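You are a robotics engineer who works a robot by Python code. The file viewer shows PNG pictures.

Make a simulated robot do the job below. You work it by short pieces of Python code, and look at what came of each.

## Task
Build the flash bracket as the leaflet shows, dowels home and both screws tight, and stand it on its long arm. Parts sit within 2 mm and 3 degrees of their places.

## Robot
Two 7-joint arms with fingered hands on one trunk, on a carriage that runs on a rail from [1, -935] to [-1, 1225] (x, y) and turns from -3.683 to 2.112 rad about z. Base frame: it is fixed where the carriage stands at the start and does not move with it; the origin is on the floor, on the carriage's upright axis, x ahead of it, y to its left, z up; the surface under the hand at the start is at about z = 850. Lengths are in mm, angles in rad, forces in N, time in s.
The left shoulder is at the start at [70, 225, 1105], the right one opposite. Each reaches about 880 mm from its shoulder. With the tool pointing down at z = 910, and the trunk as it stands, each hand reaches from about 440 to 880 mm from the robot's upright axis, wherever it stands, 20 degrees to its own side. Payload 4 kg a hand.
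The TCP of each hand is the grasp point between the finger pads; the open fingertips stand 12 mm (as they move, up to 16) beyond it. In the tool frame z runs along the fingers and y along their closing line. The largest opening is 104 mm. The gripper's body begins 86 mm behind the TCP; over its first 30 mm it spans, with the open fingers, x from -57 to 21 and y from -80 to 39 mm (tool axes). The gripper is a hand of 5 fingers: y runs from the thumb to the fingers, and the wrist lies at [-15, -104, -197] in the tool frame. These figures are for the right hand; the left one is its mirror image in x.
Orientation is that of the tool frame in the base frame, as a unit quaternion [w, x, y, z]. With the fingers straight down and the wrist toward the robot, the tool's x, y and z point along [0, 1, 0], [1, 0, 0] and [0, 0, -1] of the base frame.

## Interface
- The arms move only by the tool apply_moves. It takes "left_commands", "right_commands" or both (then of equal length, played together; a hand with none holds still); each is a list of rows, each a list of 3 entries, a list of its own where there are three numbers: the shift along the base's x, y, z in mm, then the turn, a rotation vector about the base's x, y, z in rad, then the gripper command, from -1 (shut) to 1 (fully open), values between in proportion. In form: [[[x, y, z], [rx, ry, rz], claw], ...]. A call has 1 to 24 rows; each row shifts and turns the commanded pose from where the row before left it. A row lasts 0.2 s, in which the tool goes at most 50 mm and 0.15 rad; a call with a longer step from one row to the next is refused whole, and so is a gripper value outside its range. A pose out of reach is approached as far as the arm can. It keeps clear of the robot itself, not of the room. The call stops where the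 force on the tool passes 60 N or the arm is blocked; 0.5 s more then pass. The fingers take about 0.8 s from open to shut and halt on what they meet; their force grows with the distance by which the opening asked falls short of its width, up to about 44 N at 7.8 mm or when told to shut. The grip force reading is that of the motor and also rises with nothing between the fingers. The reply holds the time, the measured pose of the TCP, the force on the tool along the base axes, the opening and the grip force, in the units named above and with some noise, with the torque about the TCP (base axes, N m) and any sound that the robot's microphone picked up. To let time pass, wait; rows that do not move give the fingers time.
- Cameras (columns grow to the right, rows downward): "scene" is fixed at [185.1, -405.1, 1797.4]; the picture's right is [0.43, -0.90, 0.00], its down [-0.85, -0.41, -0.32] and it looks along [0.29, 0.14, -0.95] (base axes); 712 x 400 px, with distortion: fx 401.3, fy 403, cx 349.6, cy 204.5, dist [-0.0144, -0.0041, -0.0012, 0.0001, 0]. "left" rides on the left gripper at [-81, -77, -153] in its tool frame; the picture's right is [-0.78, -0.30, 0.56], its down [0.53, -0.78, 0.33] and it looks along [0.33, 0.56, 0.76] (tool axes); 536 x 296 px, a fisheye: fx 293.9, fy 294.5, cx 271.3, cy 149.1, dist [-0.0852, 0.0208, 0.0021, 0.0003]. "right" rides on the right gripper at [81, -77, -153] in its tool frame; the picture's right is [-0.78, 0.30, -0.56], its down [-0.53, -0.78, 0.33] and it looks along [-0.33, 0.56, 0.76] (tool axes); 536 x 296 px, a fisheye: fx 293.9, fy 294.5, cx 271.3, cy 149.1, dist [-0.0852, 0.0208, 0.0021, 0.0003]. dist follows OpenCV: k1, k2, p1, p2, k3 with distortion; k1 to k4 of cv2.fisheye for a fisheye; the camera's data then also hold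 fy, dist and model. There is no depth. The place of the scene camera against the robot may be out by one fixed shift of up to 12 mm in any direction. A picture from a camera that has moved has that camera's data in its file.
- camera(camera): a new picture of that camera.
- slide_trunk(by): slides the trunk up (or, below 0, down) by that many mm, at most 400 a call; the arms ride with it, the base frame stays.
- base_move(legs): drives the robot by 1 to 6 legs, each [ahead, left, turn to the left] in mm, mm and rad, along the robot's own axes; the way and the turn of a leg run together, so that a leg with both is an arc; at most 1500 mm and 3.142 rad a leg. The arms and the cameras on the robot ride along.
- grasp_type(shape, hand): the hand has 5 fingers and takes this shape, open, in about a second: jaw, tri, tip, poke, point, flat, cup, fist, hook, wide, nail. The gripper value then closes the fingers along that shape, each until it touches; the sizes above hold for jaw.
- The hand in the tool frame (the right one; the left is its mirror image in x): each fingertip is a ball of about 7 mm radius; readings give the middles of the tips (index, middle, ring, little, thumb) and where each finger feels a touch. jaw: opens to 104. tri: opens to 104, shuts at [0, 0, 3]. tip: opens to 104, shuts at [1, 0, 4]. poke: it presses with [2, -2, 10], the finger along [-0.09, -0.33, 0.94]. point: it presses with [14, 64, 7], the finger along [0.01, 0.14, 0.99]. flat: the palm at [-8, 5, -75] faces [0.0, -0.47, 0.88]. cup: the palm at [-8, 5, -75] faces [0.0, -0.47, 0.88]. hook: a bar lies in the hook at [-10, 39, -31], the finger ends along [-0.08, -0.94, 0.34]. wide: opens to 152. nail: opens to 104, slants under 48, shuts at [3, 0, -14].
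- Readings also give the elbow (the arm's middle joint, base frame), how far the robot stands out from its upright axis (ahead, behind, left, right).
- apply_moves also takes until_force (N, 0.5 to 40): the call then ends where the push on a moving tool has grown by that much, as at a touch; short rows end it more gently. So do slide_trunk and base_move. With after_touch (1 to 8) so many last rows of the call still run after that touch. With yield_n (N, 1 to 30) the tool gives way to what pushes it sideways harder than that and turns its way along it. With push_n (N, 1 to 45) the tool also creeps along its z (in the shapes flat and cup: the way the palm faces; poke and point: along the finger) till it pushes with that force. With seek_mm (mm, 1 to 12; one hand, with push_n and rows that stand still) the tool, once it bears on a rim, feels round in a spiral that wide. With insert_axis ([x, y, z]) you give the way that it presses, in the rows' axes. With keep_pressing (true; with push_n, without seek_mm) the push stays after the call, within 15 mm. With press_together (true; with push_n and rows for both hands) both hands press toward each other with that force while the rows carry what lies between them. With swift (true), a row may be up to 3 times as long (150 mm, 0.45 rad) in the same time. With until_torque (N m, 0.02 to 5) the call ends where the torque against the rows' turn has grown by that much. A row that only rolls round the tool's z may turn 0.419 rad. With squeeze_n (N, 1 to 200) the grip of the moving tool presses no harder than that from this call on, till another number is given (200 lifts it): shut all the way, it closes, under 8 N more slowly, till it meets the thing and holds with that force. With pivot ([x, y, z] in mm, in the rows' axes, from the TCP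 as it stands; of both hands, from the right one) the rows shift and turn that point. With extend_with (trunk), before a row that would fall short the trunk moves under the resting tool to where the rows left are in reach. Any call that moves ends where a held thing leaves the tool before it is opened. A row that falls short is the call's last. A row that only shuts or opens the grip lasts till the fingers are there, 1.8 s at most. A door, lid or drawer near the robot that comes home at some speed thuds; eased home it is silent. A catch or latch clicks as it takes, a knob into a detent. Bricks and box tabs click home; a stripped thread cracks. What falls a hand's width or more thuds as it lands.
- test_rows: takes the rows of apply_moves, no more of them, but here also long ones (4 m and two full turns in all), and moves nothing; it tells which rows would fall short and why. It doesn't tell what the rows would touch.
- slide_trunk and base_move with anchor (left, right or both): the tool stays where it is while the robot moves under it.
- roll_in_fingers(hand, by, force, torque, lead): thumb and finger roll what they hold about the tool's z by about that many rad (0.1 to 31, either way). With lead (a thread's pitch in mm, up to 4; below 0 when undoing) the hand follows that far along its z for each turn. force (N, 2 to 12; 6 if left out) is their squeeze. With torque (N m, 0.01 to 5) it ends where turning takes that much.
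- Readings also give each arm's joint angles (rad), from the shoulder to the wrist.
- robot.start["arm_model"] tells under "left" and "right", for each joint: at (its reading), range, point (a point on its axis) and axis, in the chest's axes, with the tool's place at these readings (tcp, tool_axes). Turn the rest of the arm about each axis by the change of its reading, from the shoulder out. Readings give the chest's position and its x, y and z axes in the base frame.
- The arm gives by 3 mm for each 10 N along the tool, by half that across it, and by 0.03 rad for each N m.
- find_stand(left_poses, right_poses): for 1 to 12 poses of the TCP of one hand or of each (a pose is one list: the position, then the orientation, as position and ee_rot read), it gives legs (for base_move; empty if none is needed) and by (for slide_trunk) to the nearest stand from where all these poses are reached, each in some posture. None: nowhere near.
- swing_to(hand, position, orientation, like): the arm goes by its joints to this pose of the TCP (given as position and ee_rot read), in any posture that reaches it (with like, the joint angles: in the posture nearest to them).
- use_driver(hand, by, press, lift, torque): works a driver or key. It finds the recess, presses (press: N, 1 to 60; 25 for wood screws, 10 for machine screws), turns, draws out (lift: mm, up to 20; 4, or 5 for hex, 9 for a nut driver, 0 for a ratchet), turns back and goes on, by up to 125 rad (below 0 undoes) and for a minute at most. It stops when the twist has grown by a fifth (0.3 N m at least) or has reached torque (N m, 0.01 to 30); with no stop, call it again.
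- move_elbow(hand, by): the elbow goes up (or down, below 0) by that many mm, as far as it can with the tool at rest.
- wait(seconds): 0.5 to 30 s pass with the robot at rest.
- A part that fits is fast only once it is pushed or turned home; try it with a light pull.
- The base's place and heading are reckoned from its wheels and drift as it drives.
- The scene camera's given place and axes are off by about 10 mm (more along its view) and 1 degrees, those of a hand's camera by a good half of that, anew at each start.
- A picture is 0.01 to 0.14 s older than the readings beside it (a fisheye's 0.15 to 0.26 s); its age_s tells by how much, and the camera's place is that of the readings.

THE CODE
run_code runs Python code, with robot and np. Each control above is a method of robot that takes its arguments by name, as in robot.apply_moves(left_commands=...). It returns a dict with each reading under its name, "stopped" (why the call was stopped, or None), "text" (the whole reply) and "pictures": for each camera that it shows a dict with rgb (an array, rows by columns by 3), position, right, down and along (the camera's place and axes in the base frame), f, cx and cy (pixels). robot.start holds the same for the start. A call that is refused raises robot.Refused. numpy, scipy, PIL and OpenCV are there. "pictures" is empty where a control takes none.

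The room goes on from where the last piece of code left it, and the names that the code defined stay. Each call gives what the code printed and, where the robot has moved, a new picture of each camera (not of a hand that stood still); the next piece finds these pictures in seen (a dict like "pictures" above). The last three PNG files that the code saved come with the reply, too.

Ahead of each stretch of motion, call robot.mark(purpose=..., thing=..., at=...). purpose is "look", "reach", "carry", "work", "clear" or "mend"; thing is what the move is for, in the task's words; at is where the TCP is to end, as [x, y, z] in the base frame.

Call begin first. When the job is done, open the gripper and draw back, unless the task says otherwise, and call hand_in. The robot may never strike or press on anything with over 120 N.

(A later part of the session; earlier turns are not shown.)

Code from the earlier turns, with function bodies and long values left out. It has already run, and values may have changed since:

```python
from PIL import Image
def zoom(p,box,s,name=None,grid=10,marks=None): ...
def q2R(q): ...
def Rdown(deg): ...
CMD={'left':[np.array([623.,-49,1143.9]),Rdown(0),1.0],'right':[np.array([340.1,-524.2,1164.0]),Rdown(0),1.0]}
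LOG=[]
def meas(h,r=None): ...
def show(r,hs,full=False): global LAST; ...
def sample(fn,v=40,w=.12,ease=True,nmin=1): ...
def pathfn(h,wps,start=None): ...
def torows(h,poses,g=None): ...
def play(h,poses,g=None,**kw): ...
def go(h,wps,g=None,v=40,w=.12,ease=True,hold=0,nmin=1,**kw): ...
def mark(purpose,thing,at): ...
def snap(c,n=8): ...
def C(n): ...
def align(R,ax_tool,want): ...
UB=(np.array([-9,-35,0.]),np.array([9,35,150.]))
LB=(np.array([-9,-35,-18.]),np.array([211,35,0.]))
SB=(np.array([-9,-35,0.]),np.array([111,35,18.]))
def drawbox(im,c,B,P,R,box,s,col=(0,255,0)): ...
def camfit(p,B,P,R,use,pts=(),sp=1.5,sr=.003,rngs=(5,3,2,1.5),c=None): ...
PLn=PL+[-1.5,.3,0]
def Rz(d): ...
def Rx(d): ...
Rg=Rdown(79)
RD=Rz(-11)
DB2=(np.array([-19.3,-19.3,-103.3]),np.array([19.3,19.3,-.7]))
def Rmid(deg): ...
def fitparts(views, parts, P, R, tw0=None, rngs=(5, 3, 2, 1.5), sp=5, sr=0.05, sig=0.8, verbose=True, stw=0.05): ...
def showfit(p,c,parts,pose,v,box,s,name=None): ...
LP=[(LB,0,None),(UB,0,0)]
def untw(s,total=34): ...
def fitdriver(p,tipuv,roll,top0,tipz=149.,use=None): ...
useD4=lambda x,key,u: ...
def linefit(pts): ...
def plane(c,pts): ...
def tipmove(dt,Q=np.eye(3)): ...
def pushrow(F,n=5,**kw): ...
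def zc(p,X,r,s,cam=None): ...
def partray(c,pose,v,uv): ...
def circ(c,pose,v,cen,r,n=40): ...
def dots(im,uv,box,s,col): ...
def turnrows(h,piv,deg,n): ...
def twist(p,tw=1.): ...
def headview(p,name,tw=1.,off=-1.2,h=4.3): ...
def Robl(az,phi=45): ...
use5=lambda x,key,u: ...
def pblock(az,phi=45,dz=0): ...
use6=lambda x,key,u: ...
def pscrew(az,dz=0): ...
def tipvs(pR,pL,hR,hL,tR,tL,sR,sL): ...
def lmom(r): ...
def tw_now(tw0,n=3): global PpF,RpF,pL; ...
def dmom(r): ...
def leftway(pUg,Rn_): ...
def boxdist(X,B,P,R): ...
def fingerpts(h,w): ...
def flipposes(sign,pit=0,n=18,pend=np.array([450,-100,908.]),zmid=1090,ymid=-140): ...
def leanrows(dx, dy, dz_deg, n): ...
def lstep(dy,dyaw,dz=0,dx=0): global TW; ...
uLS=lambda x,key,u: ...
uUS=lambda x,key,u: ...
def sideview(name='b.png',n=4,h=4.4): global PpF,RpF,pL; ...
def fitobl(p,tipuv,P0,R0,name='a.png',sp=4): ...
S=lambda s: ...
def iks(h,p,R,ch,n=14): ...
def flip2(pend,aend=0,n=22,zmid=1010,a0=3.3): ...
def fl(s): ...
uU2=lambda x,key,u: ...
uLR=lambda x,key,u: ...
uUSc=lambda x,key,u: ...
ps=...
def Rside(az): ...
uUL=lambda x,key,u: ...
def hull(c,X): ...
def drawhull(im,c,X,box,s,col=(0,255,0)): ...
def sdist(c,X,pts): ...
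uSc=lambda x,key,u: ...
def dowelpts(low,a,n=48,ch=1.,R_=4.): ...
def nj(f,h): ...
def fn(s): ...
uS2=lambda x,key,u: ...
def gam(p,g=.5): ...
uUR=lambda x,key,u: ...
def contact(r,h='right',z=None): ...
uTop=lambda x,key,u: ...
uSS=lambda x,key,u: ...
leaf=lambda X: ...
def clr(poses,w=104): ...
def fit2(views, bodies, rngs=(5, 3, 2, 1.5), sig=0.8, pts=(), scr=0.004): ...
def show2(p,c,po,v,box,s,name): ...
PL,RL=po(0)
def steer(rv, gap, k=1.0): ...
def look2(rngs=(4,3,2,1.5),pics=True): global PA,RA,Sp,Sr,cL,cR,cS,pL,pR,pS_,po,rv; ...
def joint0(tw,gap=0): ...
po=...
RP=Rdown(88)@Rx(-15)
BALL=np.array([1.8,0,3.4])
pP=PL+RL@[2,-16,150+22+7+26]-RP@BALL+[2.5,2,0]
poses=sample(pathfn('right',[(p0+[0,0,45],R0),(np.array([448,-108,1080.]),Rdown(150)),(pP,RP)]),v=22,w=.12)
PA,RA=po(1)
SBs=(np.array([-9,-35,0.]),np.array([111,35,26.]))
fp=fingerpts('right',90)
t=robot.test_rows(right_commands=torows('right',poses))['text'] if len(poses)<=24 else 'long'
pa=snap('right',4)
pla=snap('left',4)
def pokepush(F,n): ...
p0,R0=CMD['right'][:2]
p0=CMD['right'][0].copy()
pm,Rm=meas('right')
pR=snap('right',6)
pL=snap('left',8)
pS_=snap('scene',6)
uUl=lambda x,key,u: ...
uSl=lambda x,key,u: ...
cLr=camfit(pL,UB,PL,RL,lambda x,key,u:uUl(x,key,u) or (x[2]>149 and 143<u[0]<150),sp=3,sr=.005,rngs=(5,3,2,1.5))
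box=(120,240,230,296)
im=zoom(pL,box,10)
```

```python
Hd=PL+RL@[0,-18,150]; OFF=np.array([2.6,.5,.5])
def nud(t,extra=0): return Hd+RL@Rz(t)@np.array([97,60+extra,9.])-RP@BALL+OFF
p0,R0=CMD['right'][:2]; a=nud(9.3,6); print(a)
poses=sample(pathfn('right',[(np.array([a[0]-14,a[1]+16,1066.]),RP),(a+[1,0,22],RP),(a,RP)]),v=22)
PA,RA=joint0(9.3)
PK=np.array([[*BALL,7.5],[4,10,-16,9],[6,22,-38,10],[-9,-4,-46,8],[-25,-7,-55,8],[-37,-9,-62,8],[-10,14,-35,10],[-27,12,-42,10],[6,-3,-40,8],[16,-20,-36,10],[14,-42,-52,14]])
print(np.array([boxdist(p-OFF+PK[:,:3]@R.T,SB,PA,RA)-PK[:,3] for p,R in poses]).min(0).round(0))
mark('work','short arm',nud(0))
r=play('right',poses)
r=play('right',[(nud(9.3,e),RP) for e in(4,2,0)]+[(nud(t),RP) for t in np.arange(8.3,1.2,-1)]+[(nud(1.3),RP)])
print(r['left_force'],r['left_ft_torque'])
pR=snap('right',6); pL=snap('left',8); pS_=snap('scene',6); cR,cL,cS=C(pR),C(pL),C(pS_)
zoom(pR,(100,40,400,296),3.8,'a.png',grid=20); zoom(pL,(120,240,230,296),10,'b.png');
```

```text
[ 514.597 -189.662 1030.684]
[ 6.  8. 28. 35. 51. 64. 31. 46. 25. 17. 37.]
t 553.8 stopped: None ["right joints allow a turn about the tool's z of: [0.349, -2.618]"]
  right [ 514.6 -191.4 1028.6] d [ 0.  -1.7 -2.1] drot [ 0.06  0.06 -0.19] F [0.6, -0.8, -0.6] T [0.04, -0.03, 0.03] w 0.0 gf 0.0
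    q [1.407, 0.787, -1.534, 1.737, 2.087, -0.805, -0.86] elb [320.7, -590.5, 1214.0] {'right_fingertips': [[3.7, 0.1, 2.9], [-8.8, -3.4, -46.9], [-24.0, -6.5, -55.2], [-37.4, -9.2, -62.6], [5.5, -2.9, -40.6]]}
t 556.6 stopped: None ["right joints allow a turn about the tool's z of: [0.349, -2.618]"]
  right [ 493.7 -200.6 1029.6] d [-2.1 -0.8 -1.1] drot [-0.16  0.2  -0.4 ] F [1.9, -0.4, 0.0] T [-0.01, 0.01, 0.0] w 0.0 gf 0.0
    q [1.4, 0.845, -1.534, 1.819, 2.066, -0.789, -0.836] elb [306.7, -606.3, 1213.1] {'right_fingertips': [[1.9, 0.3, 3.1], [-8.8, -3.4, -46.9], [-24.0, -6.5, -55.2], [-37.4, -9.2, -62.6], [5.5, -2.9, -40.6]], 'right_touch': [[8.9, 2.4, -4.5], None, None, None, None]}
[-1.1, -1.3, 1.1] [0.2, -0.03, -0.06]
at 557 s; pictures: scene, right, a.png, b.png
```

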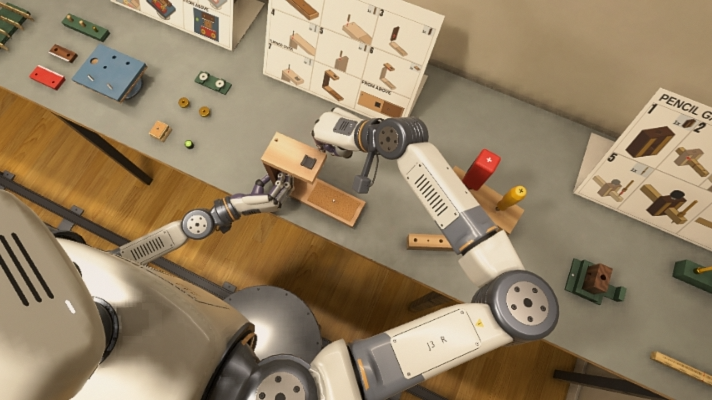

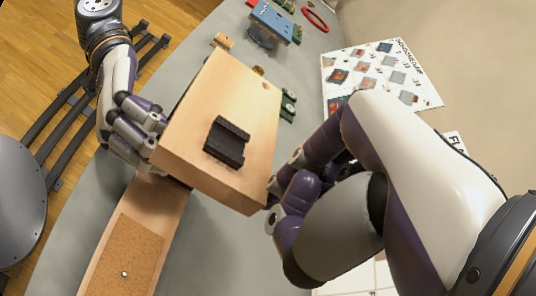

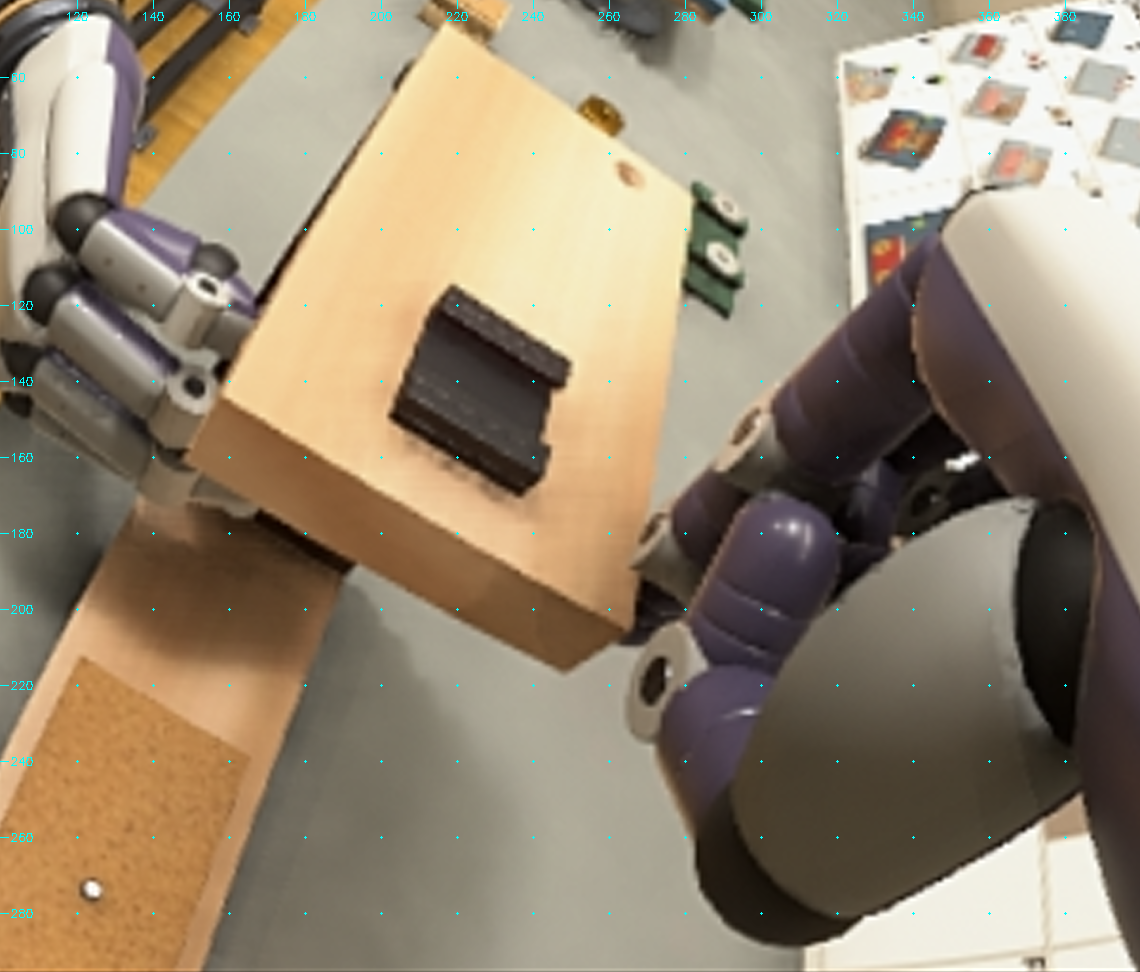

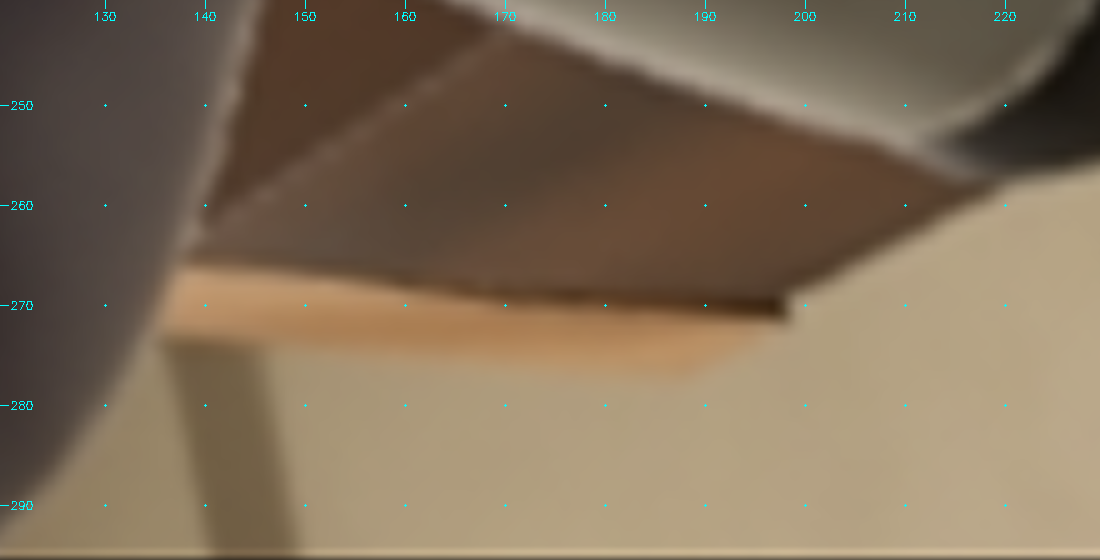

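```python
SP=[(LB,0,0),(UB,0,None),(SB,150,1)]
uLr=lambda x,key,u:(x[0]>35 and x[2]>-1) or (x[0]>12 and x[1]>34 and x[2]>-1)
uUr=lambda x,key,u:(x[0]<0 and x[1]<0 and 80<u[1]<118 and x[2]<149)
uSr=lambda x,key,u:(x[2]>17 and not(x[1]>34 and u[1]>186) and not(x[1]<-34 and x[0]<60)) or (x[0]>110 and x[2]<17)
uLs=lambda x,key,u:(x[1]>34 and u[0]>326) or (x[1]<-34 and u[0]>298) or (x[0]>210 and u[1]>205)
uUs=lambda x,key,u:x[1]<-34 and 166<u[1]<180 and u[0]<277 and x[2]<149
uSs=lambda x,key,u:not(u[0]>312 and u[1]<163)
uSl=lambda x,key,u:u[0]>140 and ((x[2]>17 and x[0]<-8.9) or (x[2]<1 and x[0]<-8.9 and u[0]>165) or (x[0]<-8.9 and x[1]>34))
def twist(tw,pics=True,new=True):
    global pR,pL,pS_,cR,cL,cS,ps,PLn,RLn
    if new: pR=snap('right',8); pL=snap('left',10); pS_=snap('scene',8); cR,cL,cS=C(pR),C(pL),C(pS_)
    (PLn,RLn),ps=fitparts([(cR,pR['rgb'],[uLr,uUr,uSr],2.5),(cL,pL['rgb'],[None,uUl,uSl],2.5),(cS,pS_['rgb'],[uLs,uUs,uSs],3.)],SP,PL,RL,tw0=[0,tw],rngs=(5,3,2,1.5),sr=.02,stw=.05)
    if pics:
        showfit(pR,cR,SP,ps,0,(80,40,300,296),4,'a.png'); showfit(pL,cL,SP,ps,1,(130,245,225,285),12,'b.png'); showfit(pS_,cS,SP,ps,2,(245,115,375,235),7,'c.png')
twist(2.5,new=False)
```

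```text
d [-0.47 -0.91  0.9 ] deg [ 0.16  0.13 -0.32] sd [0.13 0.13 0.33] twist [-0.44  2.04] sd [0.34 0.35] cam [array([-0.7,  0.1,  1.1]), array([0.5, 0.4, 0.3]), array([ 0.2, -1. , -1.6])]
[(0, 0, 137, 0.06), (0, 2, 187, 0.17), (1, 1, 46, 0.09), (1, 2, 43, 0.19), (2, 0, 207, 0.11), (2, 1, 72, 0.1), (2, 2, 210, 0.08)]
at 557 s; pictures: a.png, b.png, c.png
```

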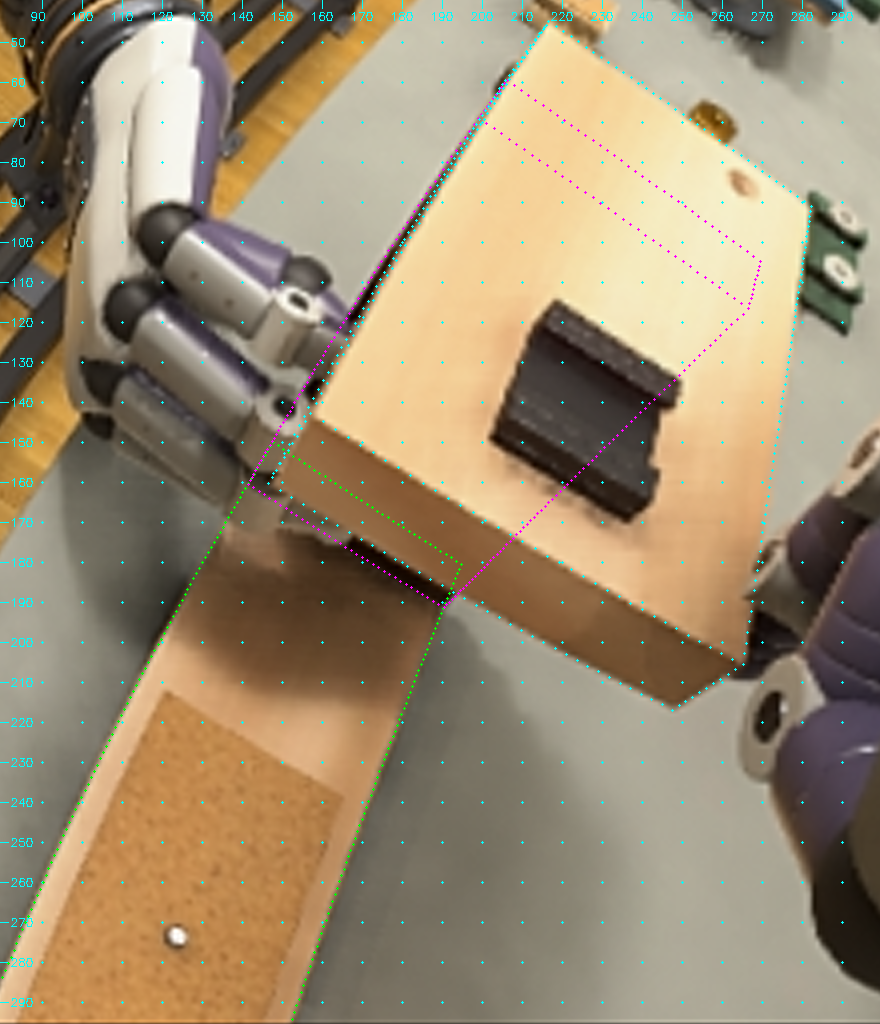

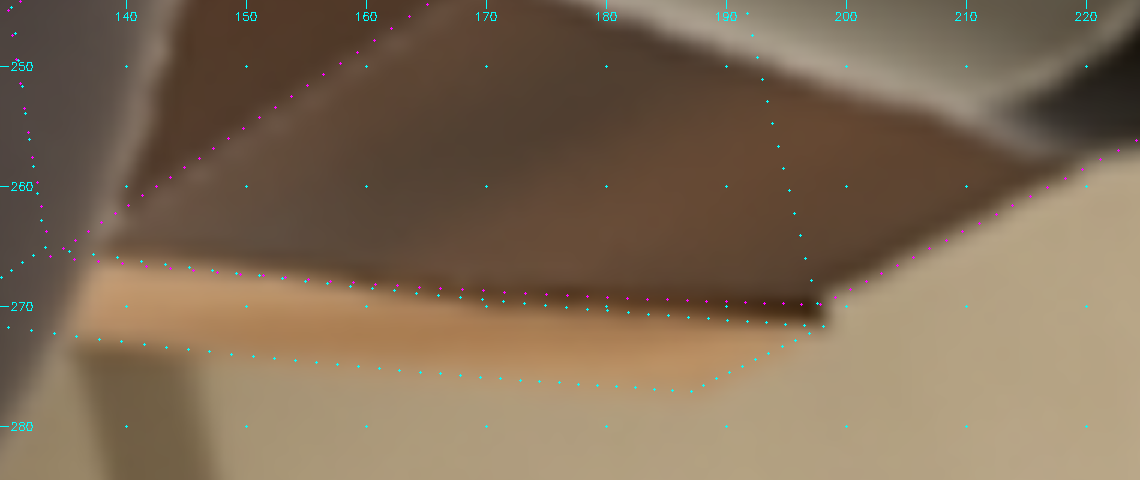

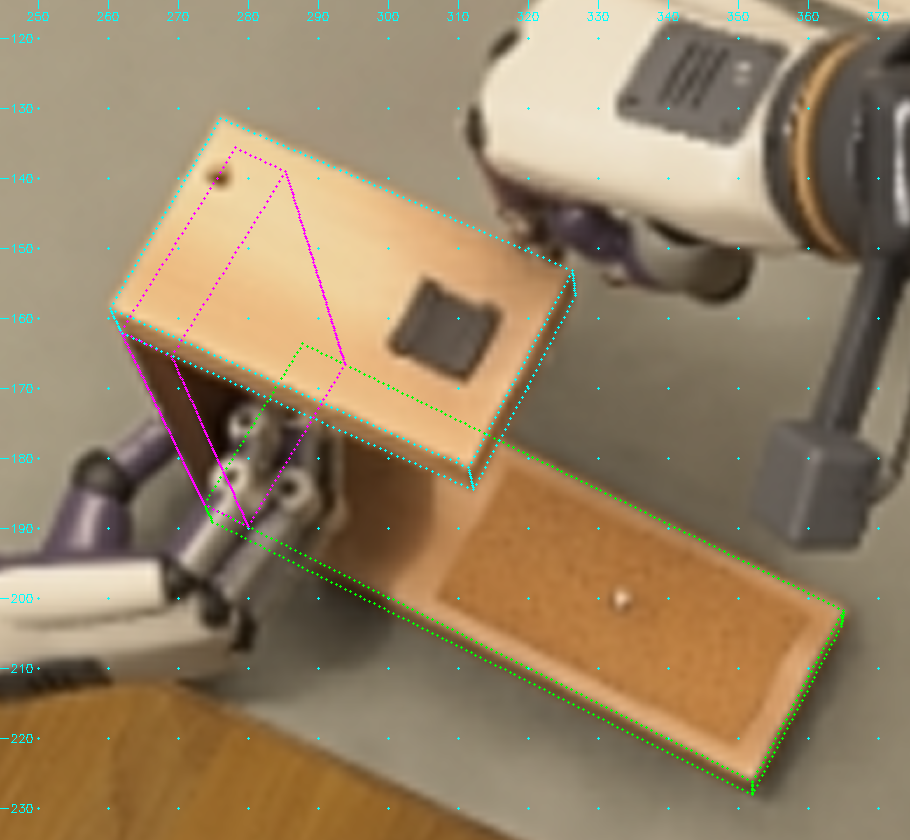

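```python
def wedge(p):
    # darkness of the overhang along the joint line, in pixels of height, per column band
    g=(p['rgb'].astype(float)/255)**2.2; g=g.mean(2); out=[]
    for x0,x1 in[(150,160),(165,175),(178,186),(187,194)]:
        col=g[262:276,x0:x1].mean(1); out.append(np.round(col**(1/2.2)*255).astype(int).tolist())
    return out
for w in wedge(pL): print(w)
r=play('right',[(nud(t),RP) for t in(.7,.1,-.5,-.5)]); print(r['left_force'],r['left_ft_torque'])
twist(.6)
for w in wedge(pL): print(w)
```

```text
[77, 77, 78, 77, 77, 91, 126, 146, 144, 138, 134, 133, 137, 143]
[75, 77, 78, 80, 81, 81, 77, 80, 110, 128, 131, 134, 139, 145]
[80, 81, 81, 80, 79, 77, 74, 66, 79, 111, 127, 135, 142, 147]
[77, 77, 76, 75, 74, 73, 70, 62, 60, 90, 126, 142, 147, 149]
t 558.3 stopped: None ["right joints allow a turn about the tool's z of: [0.349, -2.618]"]
  right [ 490.5 -203.5 1029.1] d [-2.2 -1.8 -1.6] drot [-0.05  0.19 -0.29] F [1.0, 0.5, 0.5] T [0.02, 0.02, 0.0] w 0.0 gf 0.0
    q [1.4, 0.855, -1.532, 1.831, 2.063, -0.789, -0.831] elb [304.4, -607.4, 1216.4] {'right_fingertips': [[1.7, 1.5, 3.9], [-8.8, -3.4, -46.9], [-24.0, -6.5, -55.2], [-37.4, -9.2, -62.6], [5.5, -2.9, -40.6]], 'right_touch': [[9.0, 4.5, -4.5], None, None, None, None]}
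[-1.9, -0.8, 1.6] [0.19, -0.02, -0.06]
d [-0.72 -0.13 -0.15] deg [ 0.2   0.24 -0.56] sd [0.12 0.13 0.32] twist [-0.18  0.2 ] sd [0.34 0.34] cam [array([0.1, 0.6, 0.5]), array([-0.3,  0.3, -0.3]), array([ 0. , -1.3, -0.5])]
[(0, 0, 139, 0.11), (0, 1, 30, 0.49), (0, 2, 186, 0.11), (1, 1, 46, 0.09), (1, 2, 40, 0.21), (2, 0, 207, 0.14), (2, 1, 72, 0.12), (2, 2, 213, 0.08)]
[78, 79, 79, 78, 78, 95, 131, 149, 147, 140, 137, 138, 143, 146]
[76, 78, 80, 82, 83, 84, 94, 119, 132, 134, 136, 140, 146, 151]
[81, 82, 83, 83, 82, 81, 83, 101, 125, 136, 142, 148, 151, 153]
[79, 79, 78, 78, 78, 77, 77, 88, 119, 143, 151, 152, 153, 154]
at 558 s; pictures: scene, right, a.png, b.png, c.png
```

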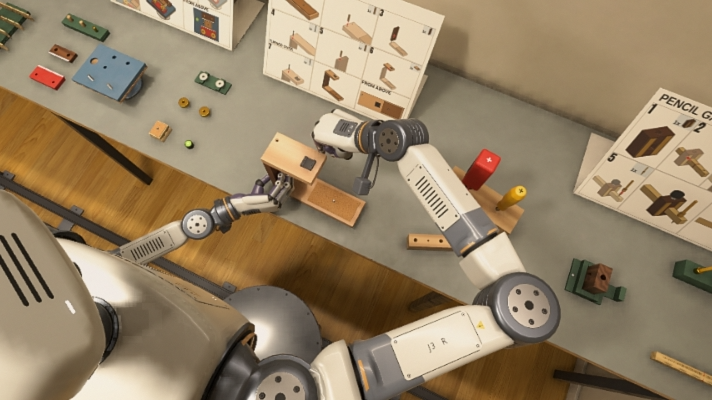

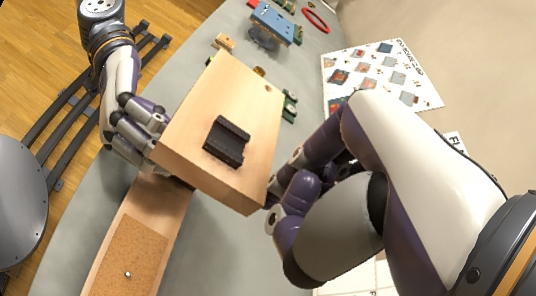

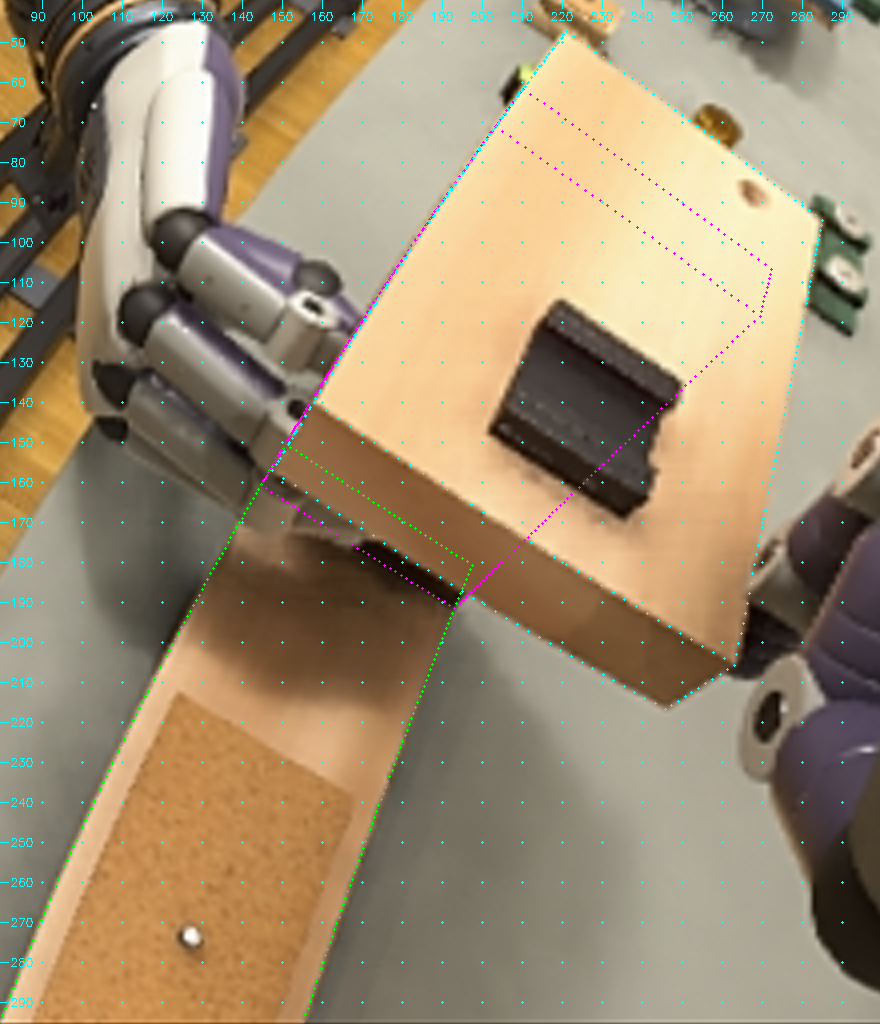

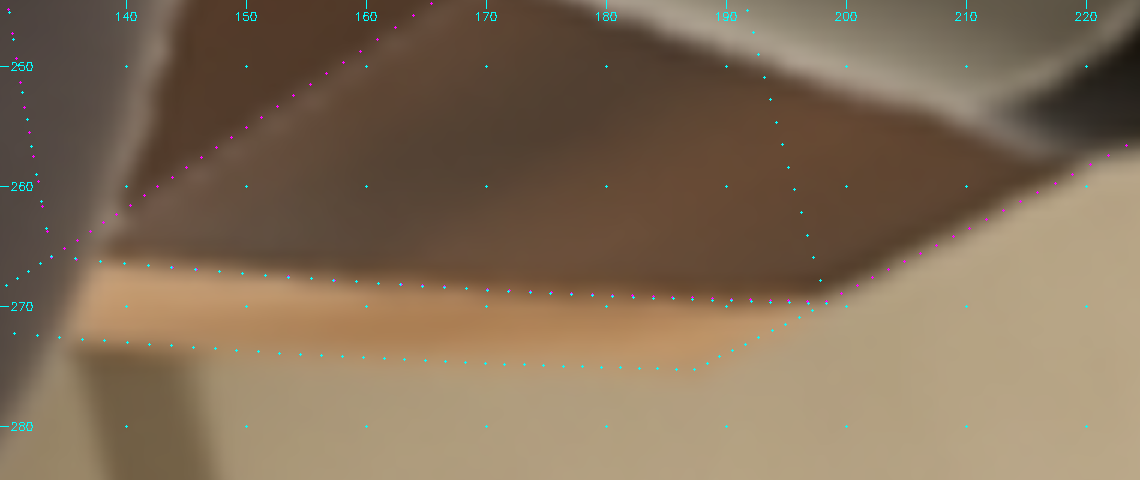

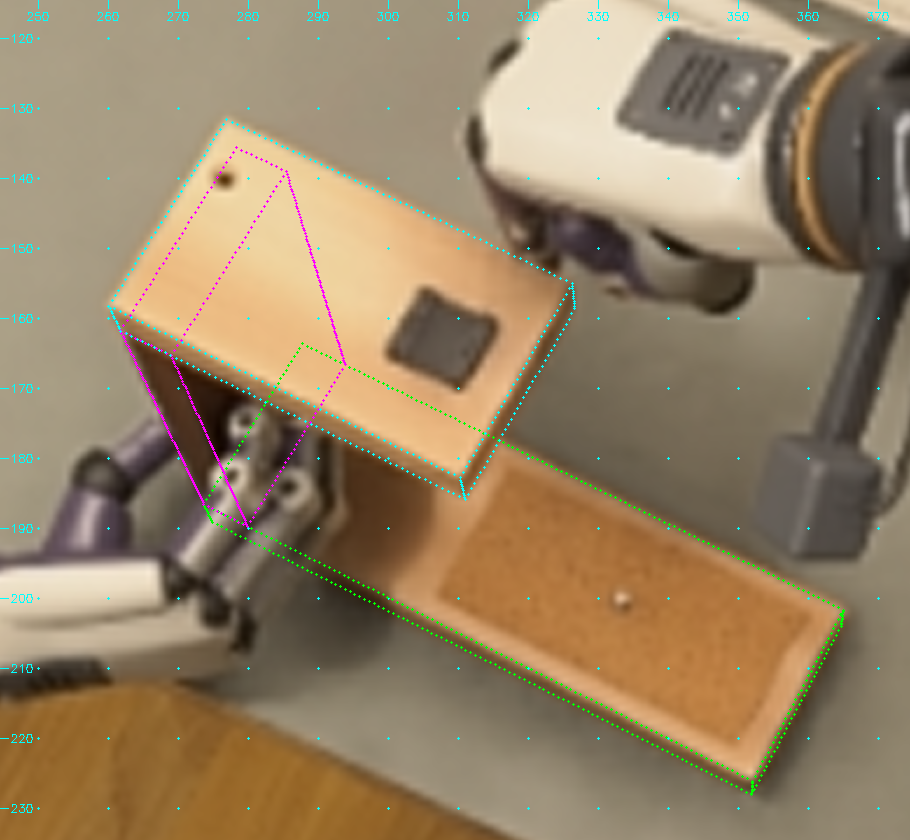

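```python
r=play('right',[(nud(-.8),RP),(nud(-.8),RP),(nud(-.8,3),RP),(nud(-.8,7),RP)]); print(r['left_force'],r['left_ft_torque'])
uUr=lambda x,key,u:False
twist(0.1)
for w in wedge(pL): print(w)
```

```text
t 559.5 stopped: None ["right joints allow a turn about the tool's z of: [0.349, -2.618]"]
  right [ 495.7 -204.  1029.7] d [-3.5 -1.8 -1. ] drot [ 0.06  0.18 -0.29] F [-0.8, 0.3, 0.2] T [-0.02, -0.01, 0.01] w 0.0 gf 0.0
    q [1.395, 0.845, -1.524, 1.806, 2.072, -0.801, -0.848] elb [304.4, -606.9, 1212.1] {'right_fingertips': [[1.4, 1.4, 3.0], [-8.8, -3.4, -46.9], [-24.0, -6.5, -55.2], [-37.4, -9.2, -62.6], [5.5, -2.9, -40.6]]}
[-0.1, -1.0, 1.1] [0.14, 0.01, -0.03]
d [-0.33 -0.38  0.52] deg [ 0.24  0.27 -0.17] sd [0.12 0.13 0.33] twist [-0.33 -0.32] sd [0.35 0.36] cam [array([-0.1,  0.4,  0.6]), array([0.3, 0.2, 0.4]), array([-0.3, -0.9, -1.2])]
[(0, 0, 141, 0.05), (0, 2, 191, 0.09), (1, 1, 46, 0.08), (1, 2, 38, 0.2), (2, 0, 203, 0.1), (2, 1, 69, 0.13), (2, 2, 210, 0.09)]
[78, 79, 79, 78, 79, 99, 136, 151, 147, 141, 139, 140, 145, 148]
[77, 79, 81, 83, 84, 85, 99, 125, 134, 135, 137, 142, 149, 153]
[82, 83, 84, 83, 83, 81, 85, 106, 130, 139, 145, 151, 153, 154]
[80, 79, 79, 79, 78, 78, 80, 99, 129, 147, 153, 154, 155, 156]
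at 560 s; pictures: scene, right, a.png, b.png, c.png
```

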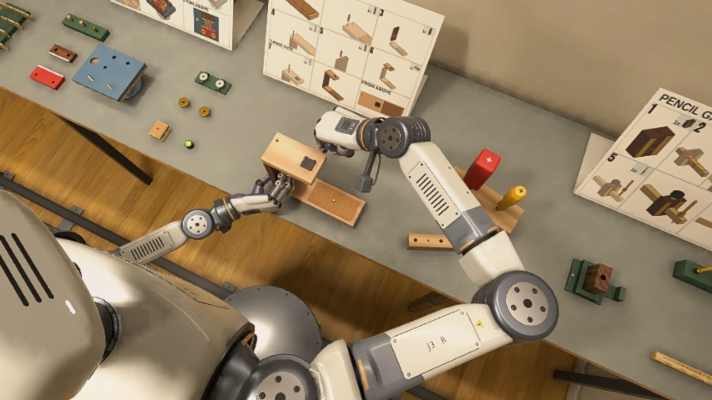

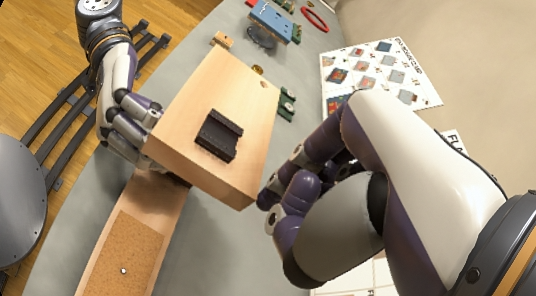

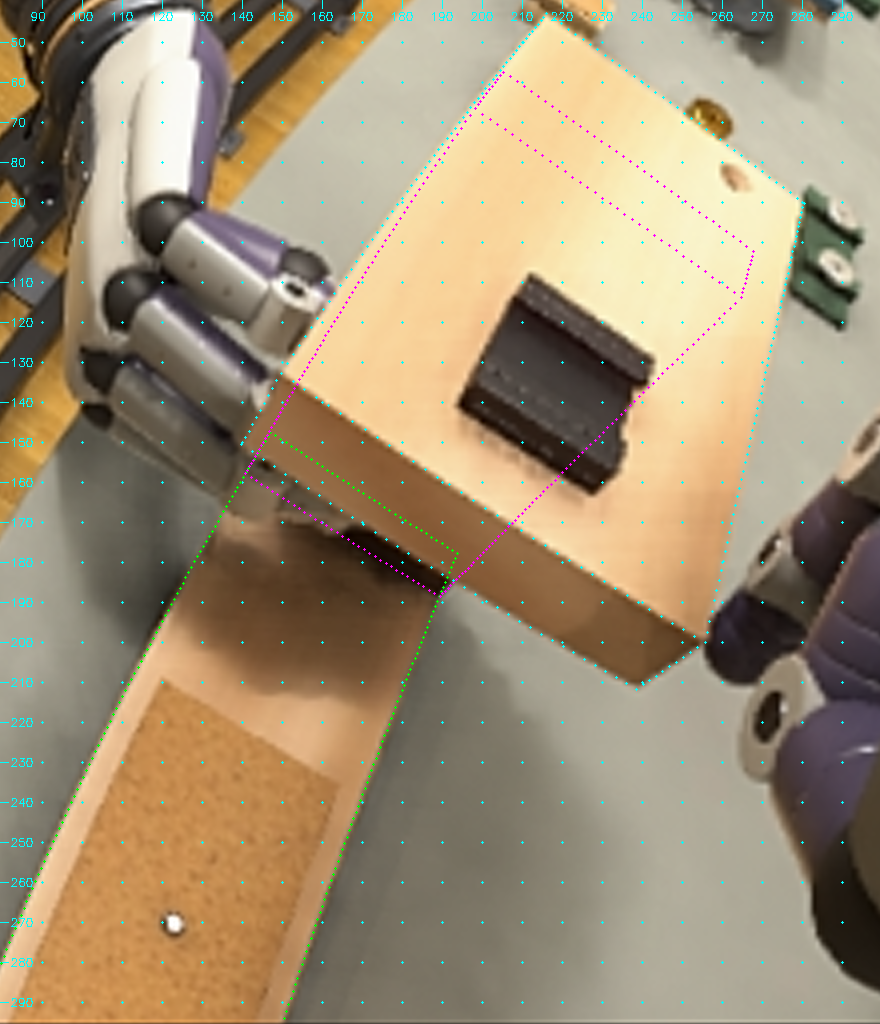

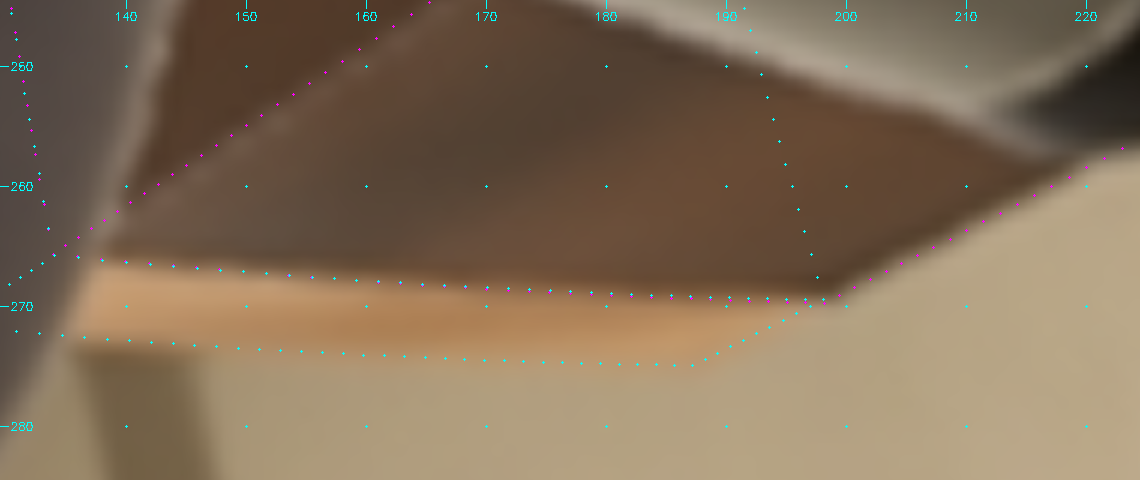

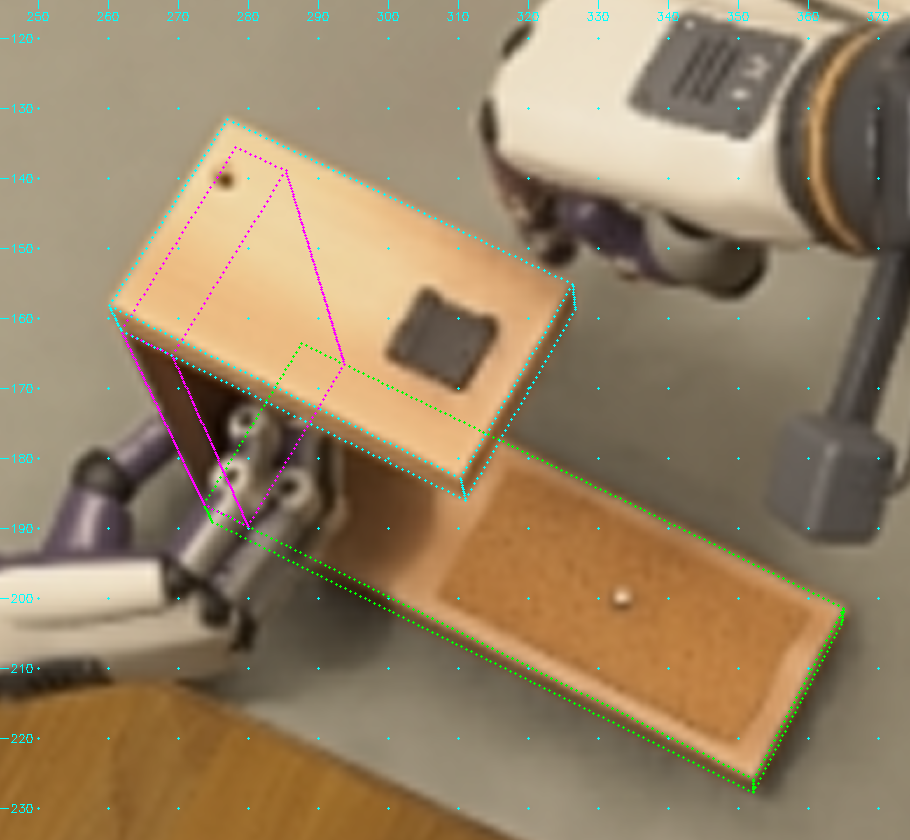

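```python
PL,RL=PLn.copy(),RLn.copy(); PL[2]=867.6; RL=align(RL,[0,0,1],[0,0,1]); print(PL,RL)
for q in LOG:
    if 186<q['t']<312:
        R=q2R(q['right_ee_rot']); print(q['t'],q['right_position'],'az',round(np.degrees(np.arctan2(R[1,1],R[0,1])),1),R[:,2].round(2),'F',q['right_force'],'Tz',q['right_ft_torque'][2],'w',q['right_width'],q['right_gripper_force'],[t[:2] for t in q['right_fingertips']],(q['stopped'] or '')[:18])
print(DB2,RD,Rg)
zoom(pS_,(425,135,545,250),9,'a.png',grid=10);
```

```text
[ 448.777 -103.613  867.6  ] [[-0.024  1.     0.   ]
 [-1.    -0.024  0.   ]
 [ 0.    -0.     1.   ]]
188.0 [563.4, -178.2, 937.0] az 86.4 [-0.45  0.03 -0.89] F [-0.1, 0.9, 0.7] Tz 0.06 w 76.7 0.0 [[6.1, 55.2], [-10.9, 41.8], [-27.8, 40.3], [-42.3, 56.8], [0.5, -43.0]] 
189.2 [563.9, -177.8, 937.2] az 86.8 [-0.45  0.02 -0.89] F [-0.1, -0.2, -0.1] Tz 0.14 w 56.3 43.9 [[5.6, 42.8], [-12.1, 40.6], [-28.0, 42.2], [-43.2, 50.2], [2.1, -34.9]] 
191.6 [535.9, -179.8, 1012.4] az 88.9 [ 0.16 -0.01 -0.99] F [0.0, -0.2, -3.1] Tz 0.01 w 56.1 44.5 [[6.0, 41.6], [-11.7, 43.2], [-27.7, 42.8], [-42.9, 39.9], [-0.4, -35.1]] 
193.9 [534.6, -179.7, 1008.6] az 89.2 [ 0.15 -0.01 -0.99] F [1.2, -0.4, -1.4] Tz 0.06 w 55.9 43.7 [[6.2, 40.0], [-10.6, 43.1], [-25.9, 42.8], [-42.9, 39.9], [-2.5, -35.3]] 
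195.0 [534.7, -181.1, 1009.4] az 89.3 [ 0.16 -0.01 -0.99] F [0.4, -2.6, -2.1] Tz 0.22 w 56.1 44.4 [[6.2, 40.0], [-9.7, 41.4], [-25.9, 42.8], [-42.9, 39.9], [-0.9, -35.9]] 
199.2 [589.9, -524.6, 1102.2] az 78.7 [ 0.  0. -1.] F [-0.3, -0.7, -0.2] Tz 0.02 w 68.5 0.0 [[5.5, 41.0], [-10.9, 42.3], [-28.2, 44.4], [-43.3, 45.6], [-0.1, -42.9]] 
200.6 [590.7, -523.8, 1024.8] az 78.7 [ 0.  0. -1.] F [0.3, -0.5, 0.2] Tz -0.01 w 69.4 0.1 [[6.7, 42.8], [-10.9, 42.3], [-28.2, 44.4], [-43.3, 45.6], [0.3, -44.8]] 
202.1 [590.2, -524.8, 1004.5] az 78.7 [ 0.  0. -1.] F [-0.7, -0.2, 0.8] Tz 0.0 w 69.4 0.1 [[6.7, 42.8], [-10.9, 42.3], [-28.2, 44.4], [-43.3, 45.6], [0.3, -44.8]] 
204.2 [590.3, -524.8, 1004.6] az 78.7 [ 0.  0. -1.] F [0.3, -0.3, 0.5] Tz -0.02 w 31.3 44.0 [[5.8, 27.0], [-11.1, 27.3], [-27.3, 20.9], [-43.2, 21.5], [0.4, -22.5]] 
204.6 [590.3, -524.9, 1004.7] az 78.7 [ 0.  0. -1.] F [0.1, -0.7, 0.0] Tz 0.0 w 30.2 44.5 [[5.8, 27.0], [-11.1, 27.3], [-27.3, 20.9], [-43.2, 21.5], [0.4, -22.5]] 
206.5 [590.5, -525.5, 1083.9] az 78.7 [ 0.  0. -1.] F [-0.5, 0.3, -3.8] Tz 0.02 w 29.5 43.9 [[7.1, 27.2], [-11.5, 28.1], [-27.3, 20.9], [-43.2, 21.5], [-0.4, -23.4]] 
208.4 [442.6, -494.9, 1057.0] az 64.8 [-0.  0. -1.] F [0.2, -0.2, -4.1] Tz 0.02 w 29.4 43.9 [[7.1, 27.2], [-10.1, 26.7], [-27.5, 19.6], [-43.2, 21.5], [0.2, -22.7]] 
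209.0 [442.0, -493.4, 1053.9] az 64.8 [-0.01  0.   -1.  ] F [-0.7, -0.8, -2.9] Tz 0.02 w 29.4 43.9 [[7.1, 27.2], [-10.1, 26.7], [-27.5, 19.6], [-43.2, 21.5], [0.2, -22.7]] 
238.6 [446.7, -492.5, 1083.6] az 64.8 [-0.02 -0.01 -1.  ] F [-0.8, -0.3, -3.0] Tz 0.01 w 30.0 43.4 [[7.1, 27.2], [-10.1, 28.3], [-27.5, 19.6], [-43.2, 21.5], [-0.8, -21.8]] 
241.3 [450.9, -390.3, 1214.2] az 64.8 [-0.  0. -1.] F [-0.2, -0.5, -3.1] Tz 0.05 w 30.0 44.2 [[7.1, 27.2], [-10.1, 28.3], [-27.5, 19.6], [-43.2, 21.5], [-0.8, -21.8]] 
244.8 [450.4, -390.8, 1214.2] az 64.8 [-0.  0. -1.] F [-0.1, 0.5, -3.2] Tz 0.02 w 30.0 43.8 [[7.1, 27.2], [-10.1, 28.3], [-27.5, 19.6], [-43.2, 21.5], [-0.8, -21.8]] 
248.4 [449.9, -391.1, 1215.7] az 64.8 [-0.  0. -1.] F [-0.4, 0.1, -2.8] Tz -0.02 w 30.0 44.4 [[7.1, 27.2], [-10.1, 28.3], [-27.5, 19.6], [-43.2, 21.5], [-0.8, -21.8]] 
249.1 [449.6, -390.8, 1215.9] az 64.8 [-0.  0. -1.] F [-0.2, 0.0, -3.8] Tz -0.01 w 30.0 44.0 [[7.1, 27.2], [-10.1, 28.3], [-27.5, 19.6], [-43.2, 21.5], [-0.8, -21.8]] 
250.3 [449.7, -390.7, 1215.9] az 64.8 [-0.  0. -1.] F [0.3, 0.2, -2.6] Tz -0.01 w 30.0 44.0 [[7.1, 27.2], [-10.1, 28.3], [-27.5, 19.6], [-43.2, 21.5], [-0.8, -21.8]] 
252.7 [450.1, -390.9, 1216.0] az 64.8 [-0.  0. -1.] F [0.3, 1.0, -2.7] Tz 0.01 w 30.0 43.8 [[7.1, 27.2], [-10.1, 28.3], [-27.5, 19.6], [-43.2, 21.5], [-0.8, -21.8]] 
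255.1 [453.7, -200.8, 1220.7] az 64.8 [-0.  0. -1.] F [0.1, 0.4, -3.0] Tz 0.0 w 30.0 44.4 [[7.1, 27.2], [-10.1, 28.3], [-27.5, 19.6], [-43.2, 21.5], [-0.8, -21.8]] 
259.6 [453.7, -202.2, 1187.1] az 64.8 [-0.  0. -1.] F [0.6, -0.2, -1.8] Tz -0.01 w 30.0 43.8 [[7.1, 27.2], [-10.1, 28.3], [-27.5, 19.6], [-43.2, 21.5], [-0.8, -21.8]] stopped in row 18 
288.6 [461.6, -194.5, 1170.6] az 66.7 [-0.03 -0.01 -1.  ] F [-3.4, 0.8, 0.1] Tz 0.04 w 28.3 43.9 [[5.8, 23.4], [-8.7, 30.2], [-29.1, 18.7], [-43.2, 21.5], [-17.1, -20.6]] the driver has com
290.3 [448.1, -198.3, 1170.5] az 66.8 [ 0.01  0.01 -1.  ] F [0.6, 3.0, -1.4] Tz 0.06 w 27.7 44.1 [[6.8, 20.5], [-10.8, 29.7], [-30.2, 19.4], [-43.2, 21.5], [-19.5, -20.9]] 
294.2 [449.4, -195.1, 1167.7] az 68.6 [ 0.03  0.02 -1.  ] F [0.1, 0.5, 3.8] Tz 0.24 w 26.3 44.2 [[8.2, 18.4], [-8.0, 29.2], [-28.1, 20.5], [-43.2, 21.5], [-22.5, -21.2]] stopped in row 15 
295.1 [449.1, -194.7, 1167.5] az 68.2 [ 0.03  0.02 -1.  ] F [0.3, 0.0, 4.1] Tz 0.23 w 26.3 44.4 [[8.2, 18.4], [-8.0, 29.2], [-28.1, 20.5], [-43.2, 21.5], [-23.2, -21.0]] 
297.9 [450.3, -202.9, 1166.3] az 101.8 [-0.01  0.01 -1.  ] F [-1.1, 2.8, 1.5] Tz -0.03 w 26.6 43.8 [[9.5, 17.2], [-6.9, 29.3], [-27.6, 20.7], [-43.2, 21.5], [-25.2, -19.5]] 
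299.4 [451.4, -204.9, 1167.2] az 102.2 [-0.    0.01 -1.  ] F [0.1, 2.0, 3.8] Tz 0.28 w 33.0 14.1 [[6.0, 18.9], [-7.7, 28.4], [-27.4, 19.7], [-43.2, 21.5], [-21.8, -22.8]] 
301.0 [452.8, -204.1, 1180.5] az 101.7 [ 0.  0. -1.] F [-0.1, -0.3, -3.0] Tz 0.0 w 31.8 14.0 [[8.7, 21.1], [-7.7, 28.4], [-27.4, 20.3], [-43.2, 21.5], [-18.3, -24.5]] 
304.4 [584.2, -517.0, 1078.2] az 46.8 [ 0.06 -0.03 -1.  ] F [-1.4, -0.8, -3.3] Tz 0.02 w 32.3 17.9 [[7.9, 19.7], [-7.7, 28.4], [-27.4, 20.3], [-43.2, 21.5], [-18.6, -23.1]] 
306.3 [587.5, -514.7, 1055.1] az 46.8 [ 0.06 -0.03 -1.  ] F [-0.3, 1.0, -4.0] Tz 0.02 w 33.2 17.8 [[7.9, 19.7], [-7.7, 28.4], [-27.4, 20.3], [-43.2, 21.5], [-20.6, -22.7]] stopped in row 7 (
309.3 [584.6, -514.8, 1003.0] az 46.8 [ 0.07 -0.02 -1.  ] F [1.8, -0.5, -1.4] Tz 0.02 w 33.4 17.4 [[7.9, 19.7], [-7.7, 28.4], [-27.8, 21.4], [-43.2, 21.5], [-20.6, -22.7]] 
(array([ -19.3,  -19.3, -103.3]), array([19.3, 19.3, -0.7])) [[ 0.982  0.191  0.   ]
 [-0.191  0.982 -0.   ]
 [-0.     0.     1.   ]] [[-0.982  0.191  0.   ]
 [ 0.191  0.982  0.   ]
 [ 0.     0.    -1.   ]]
at 560 s; pictures: a.png
```

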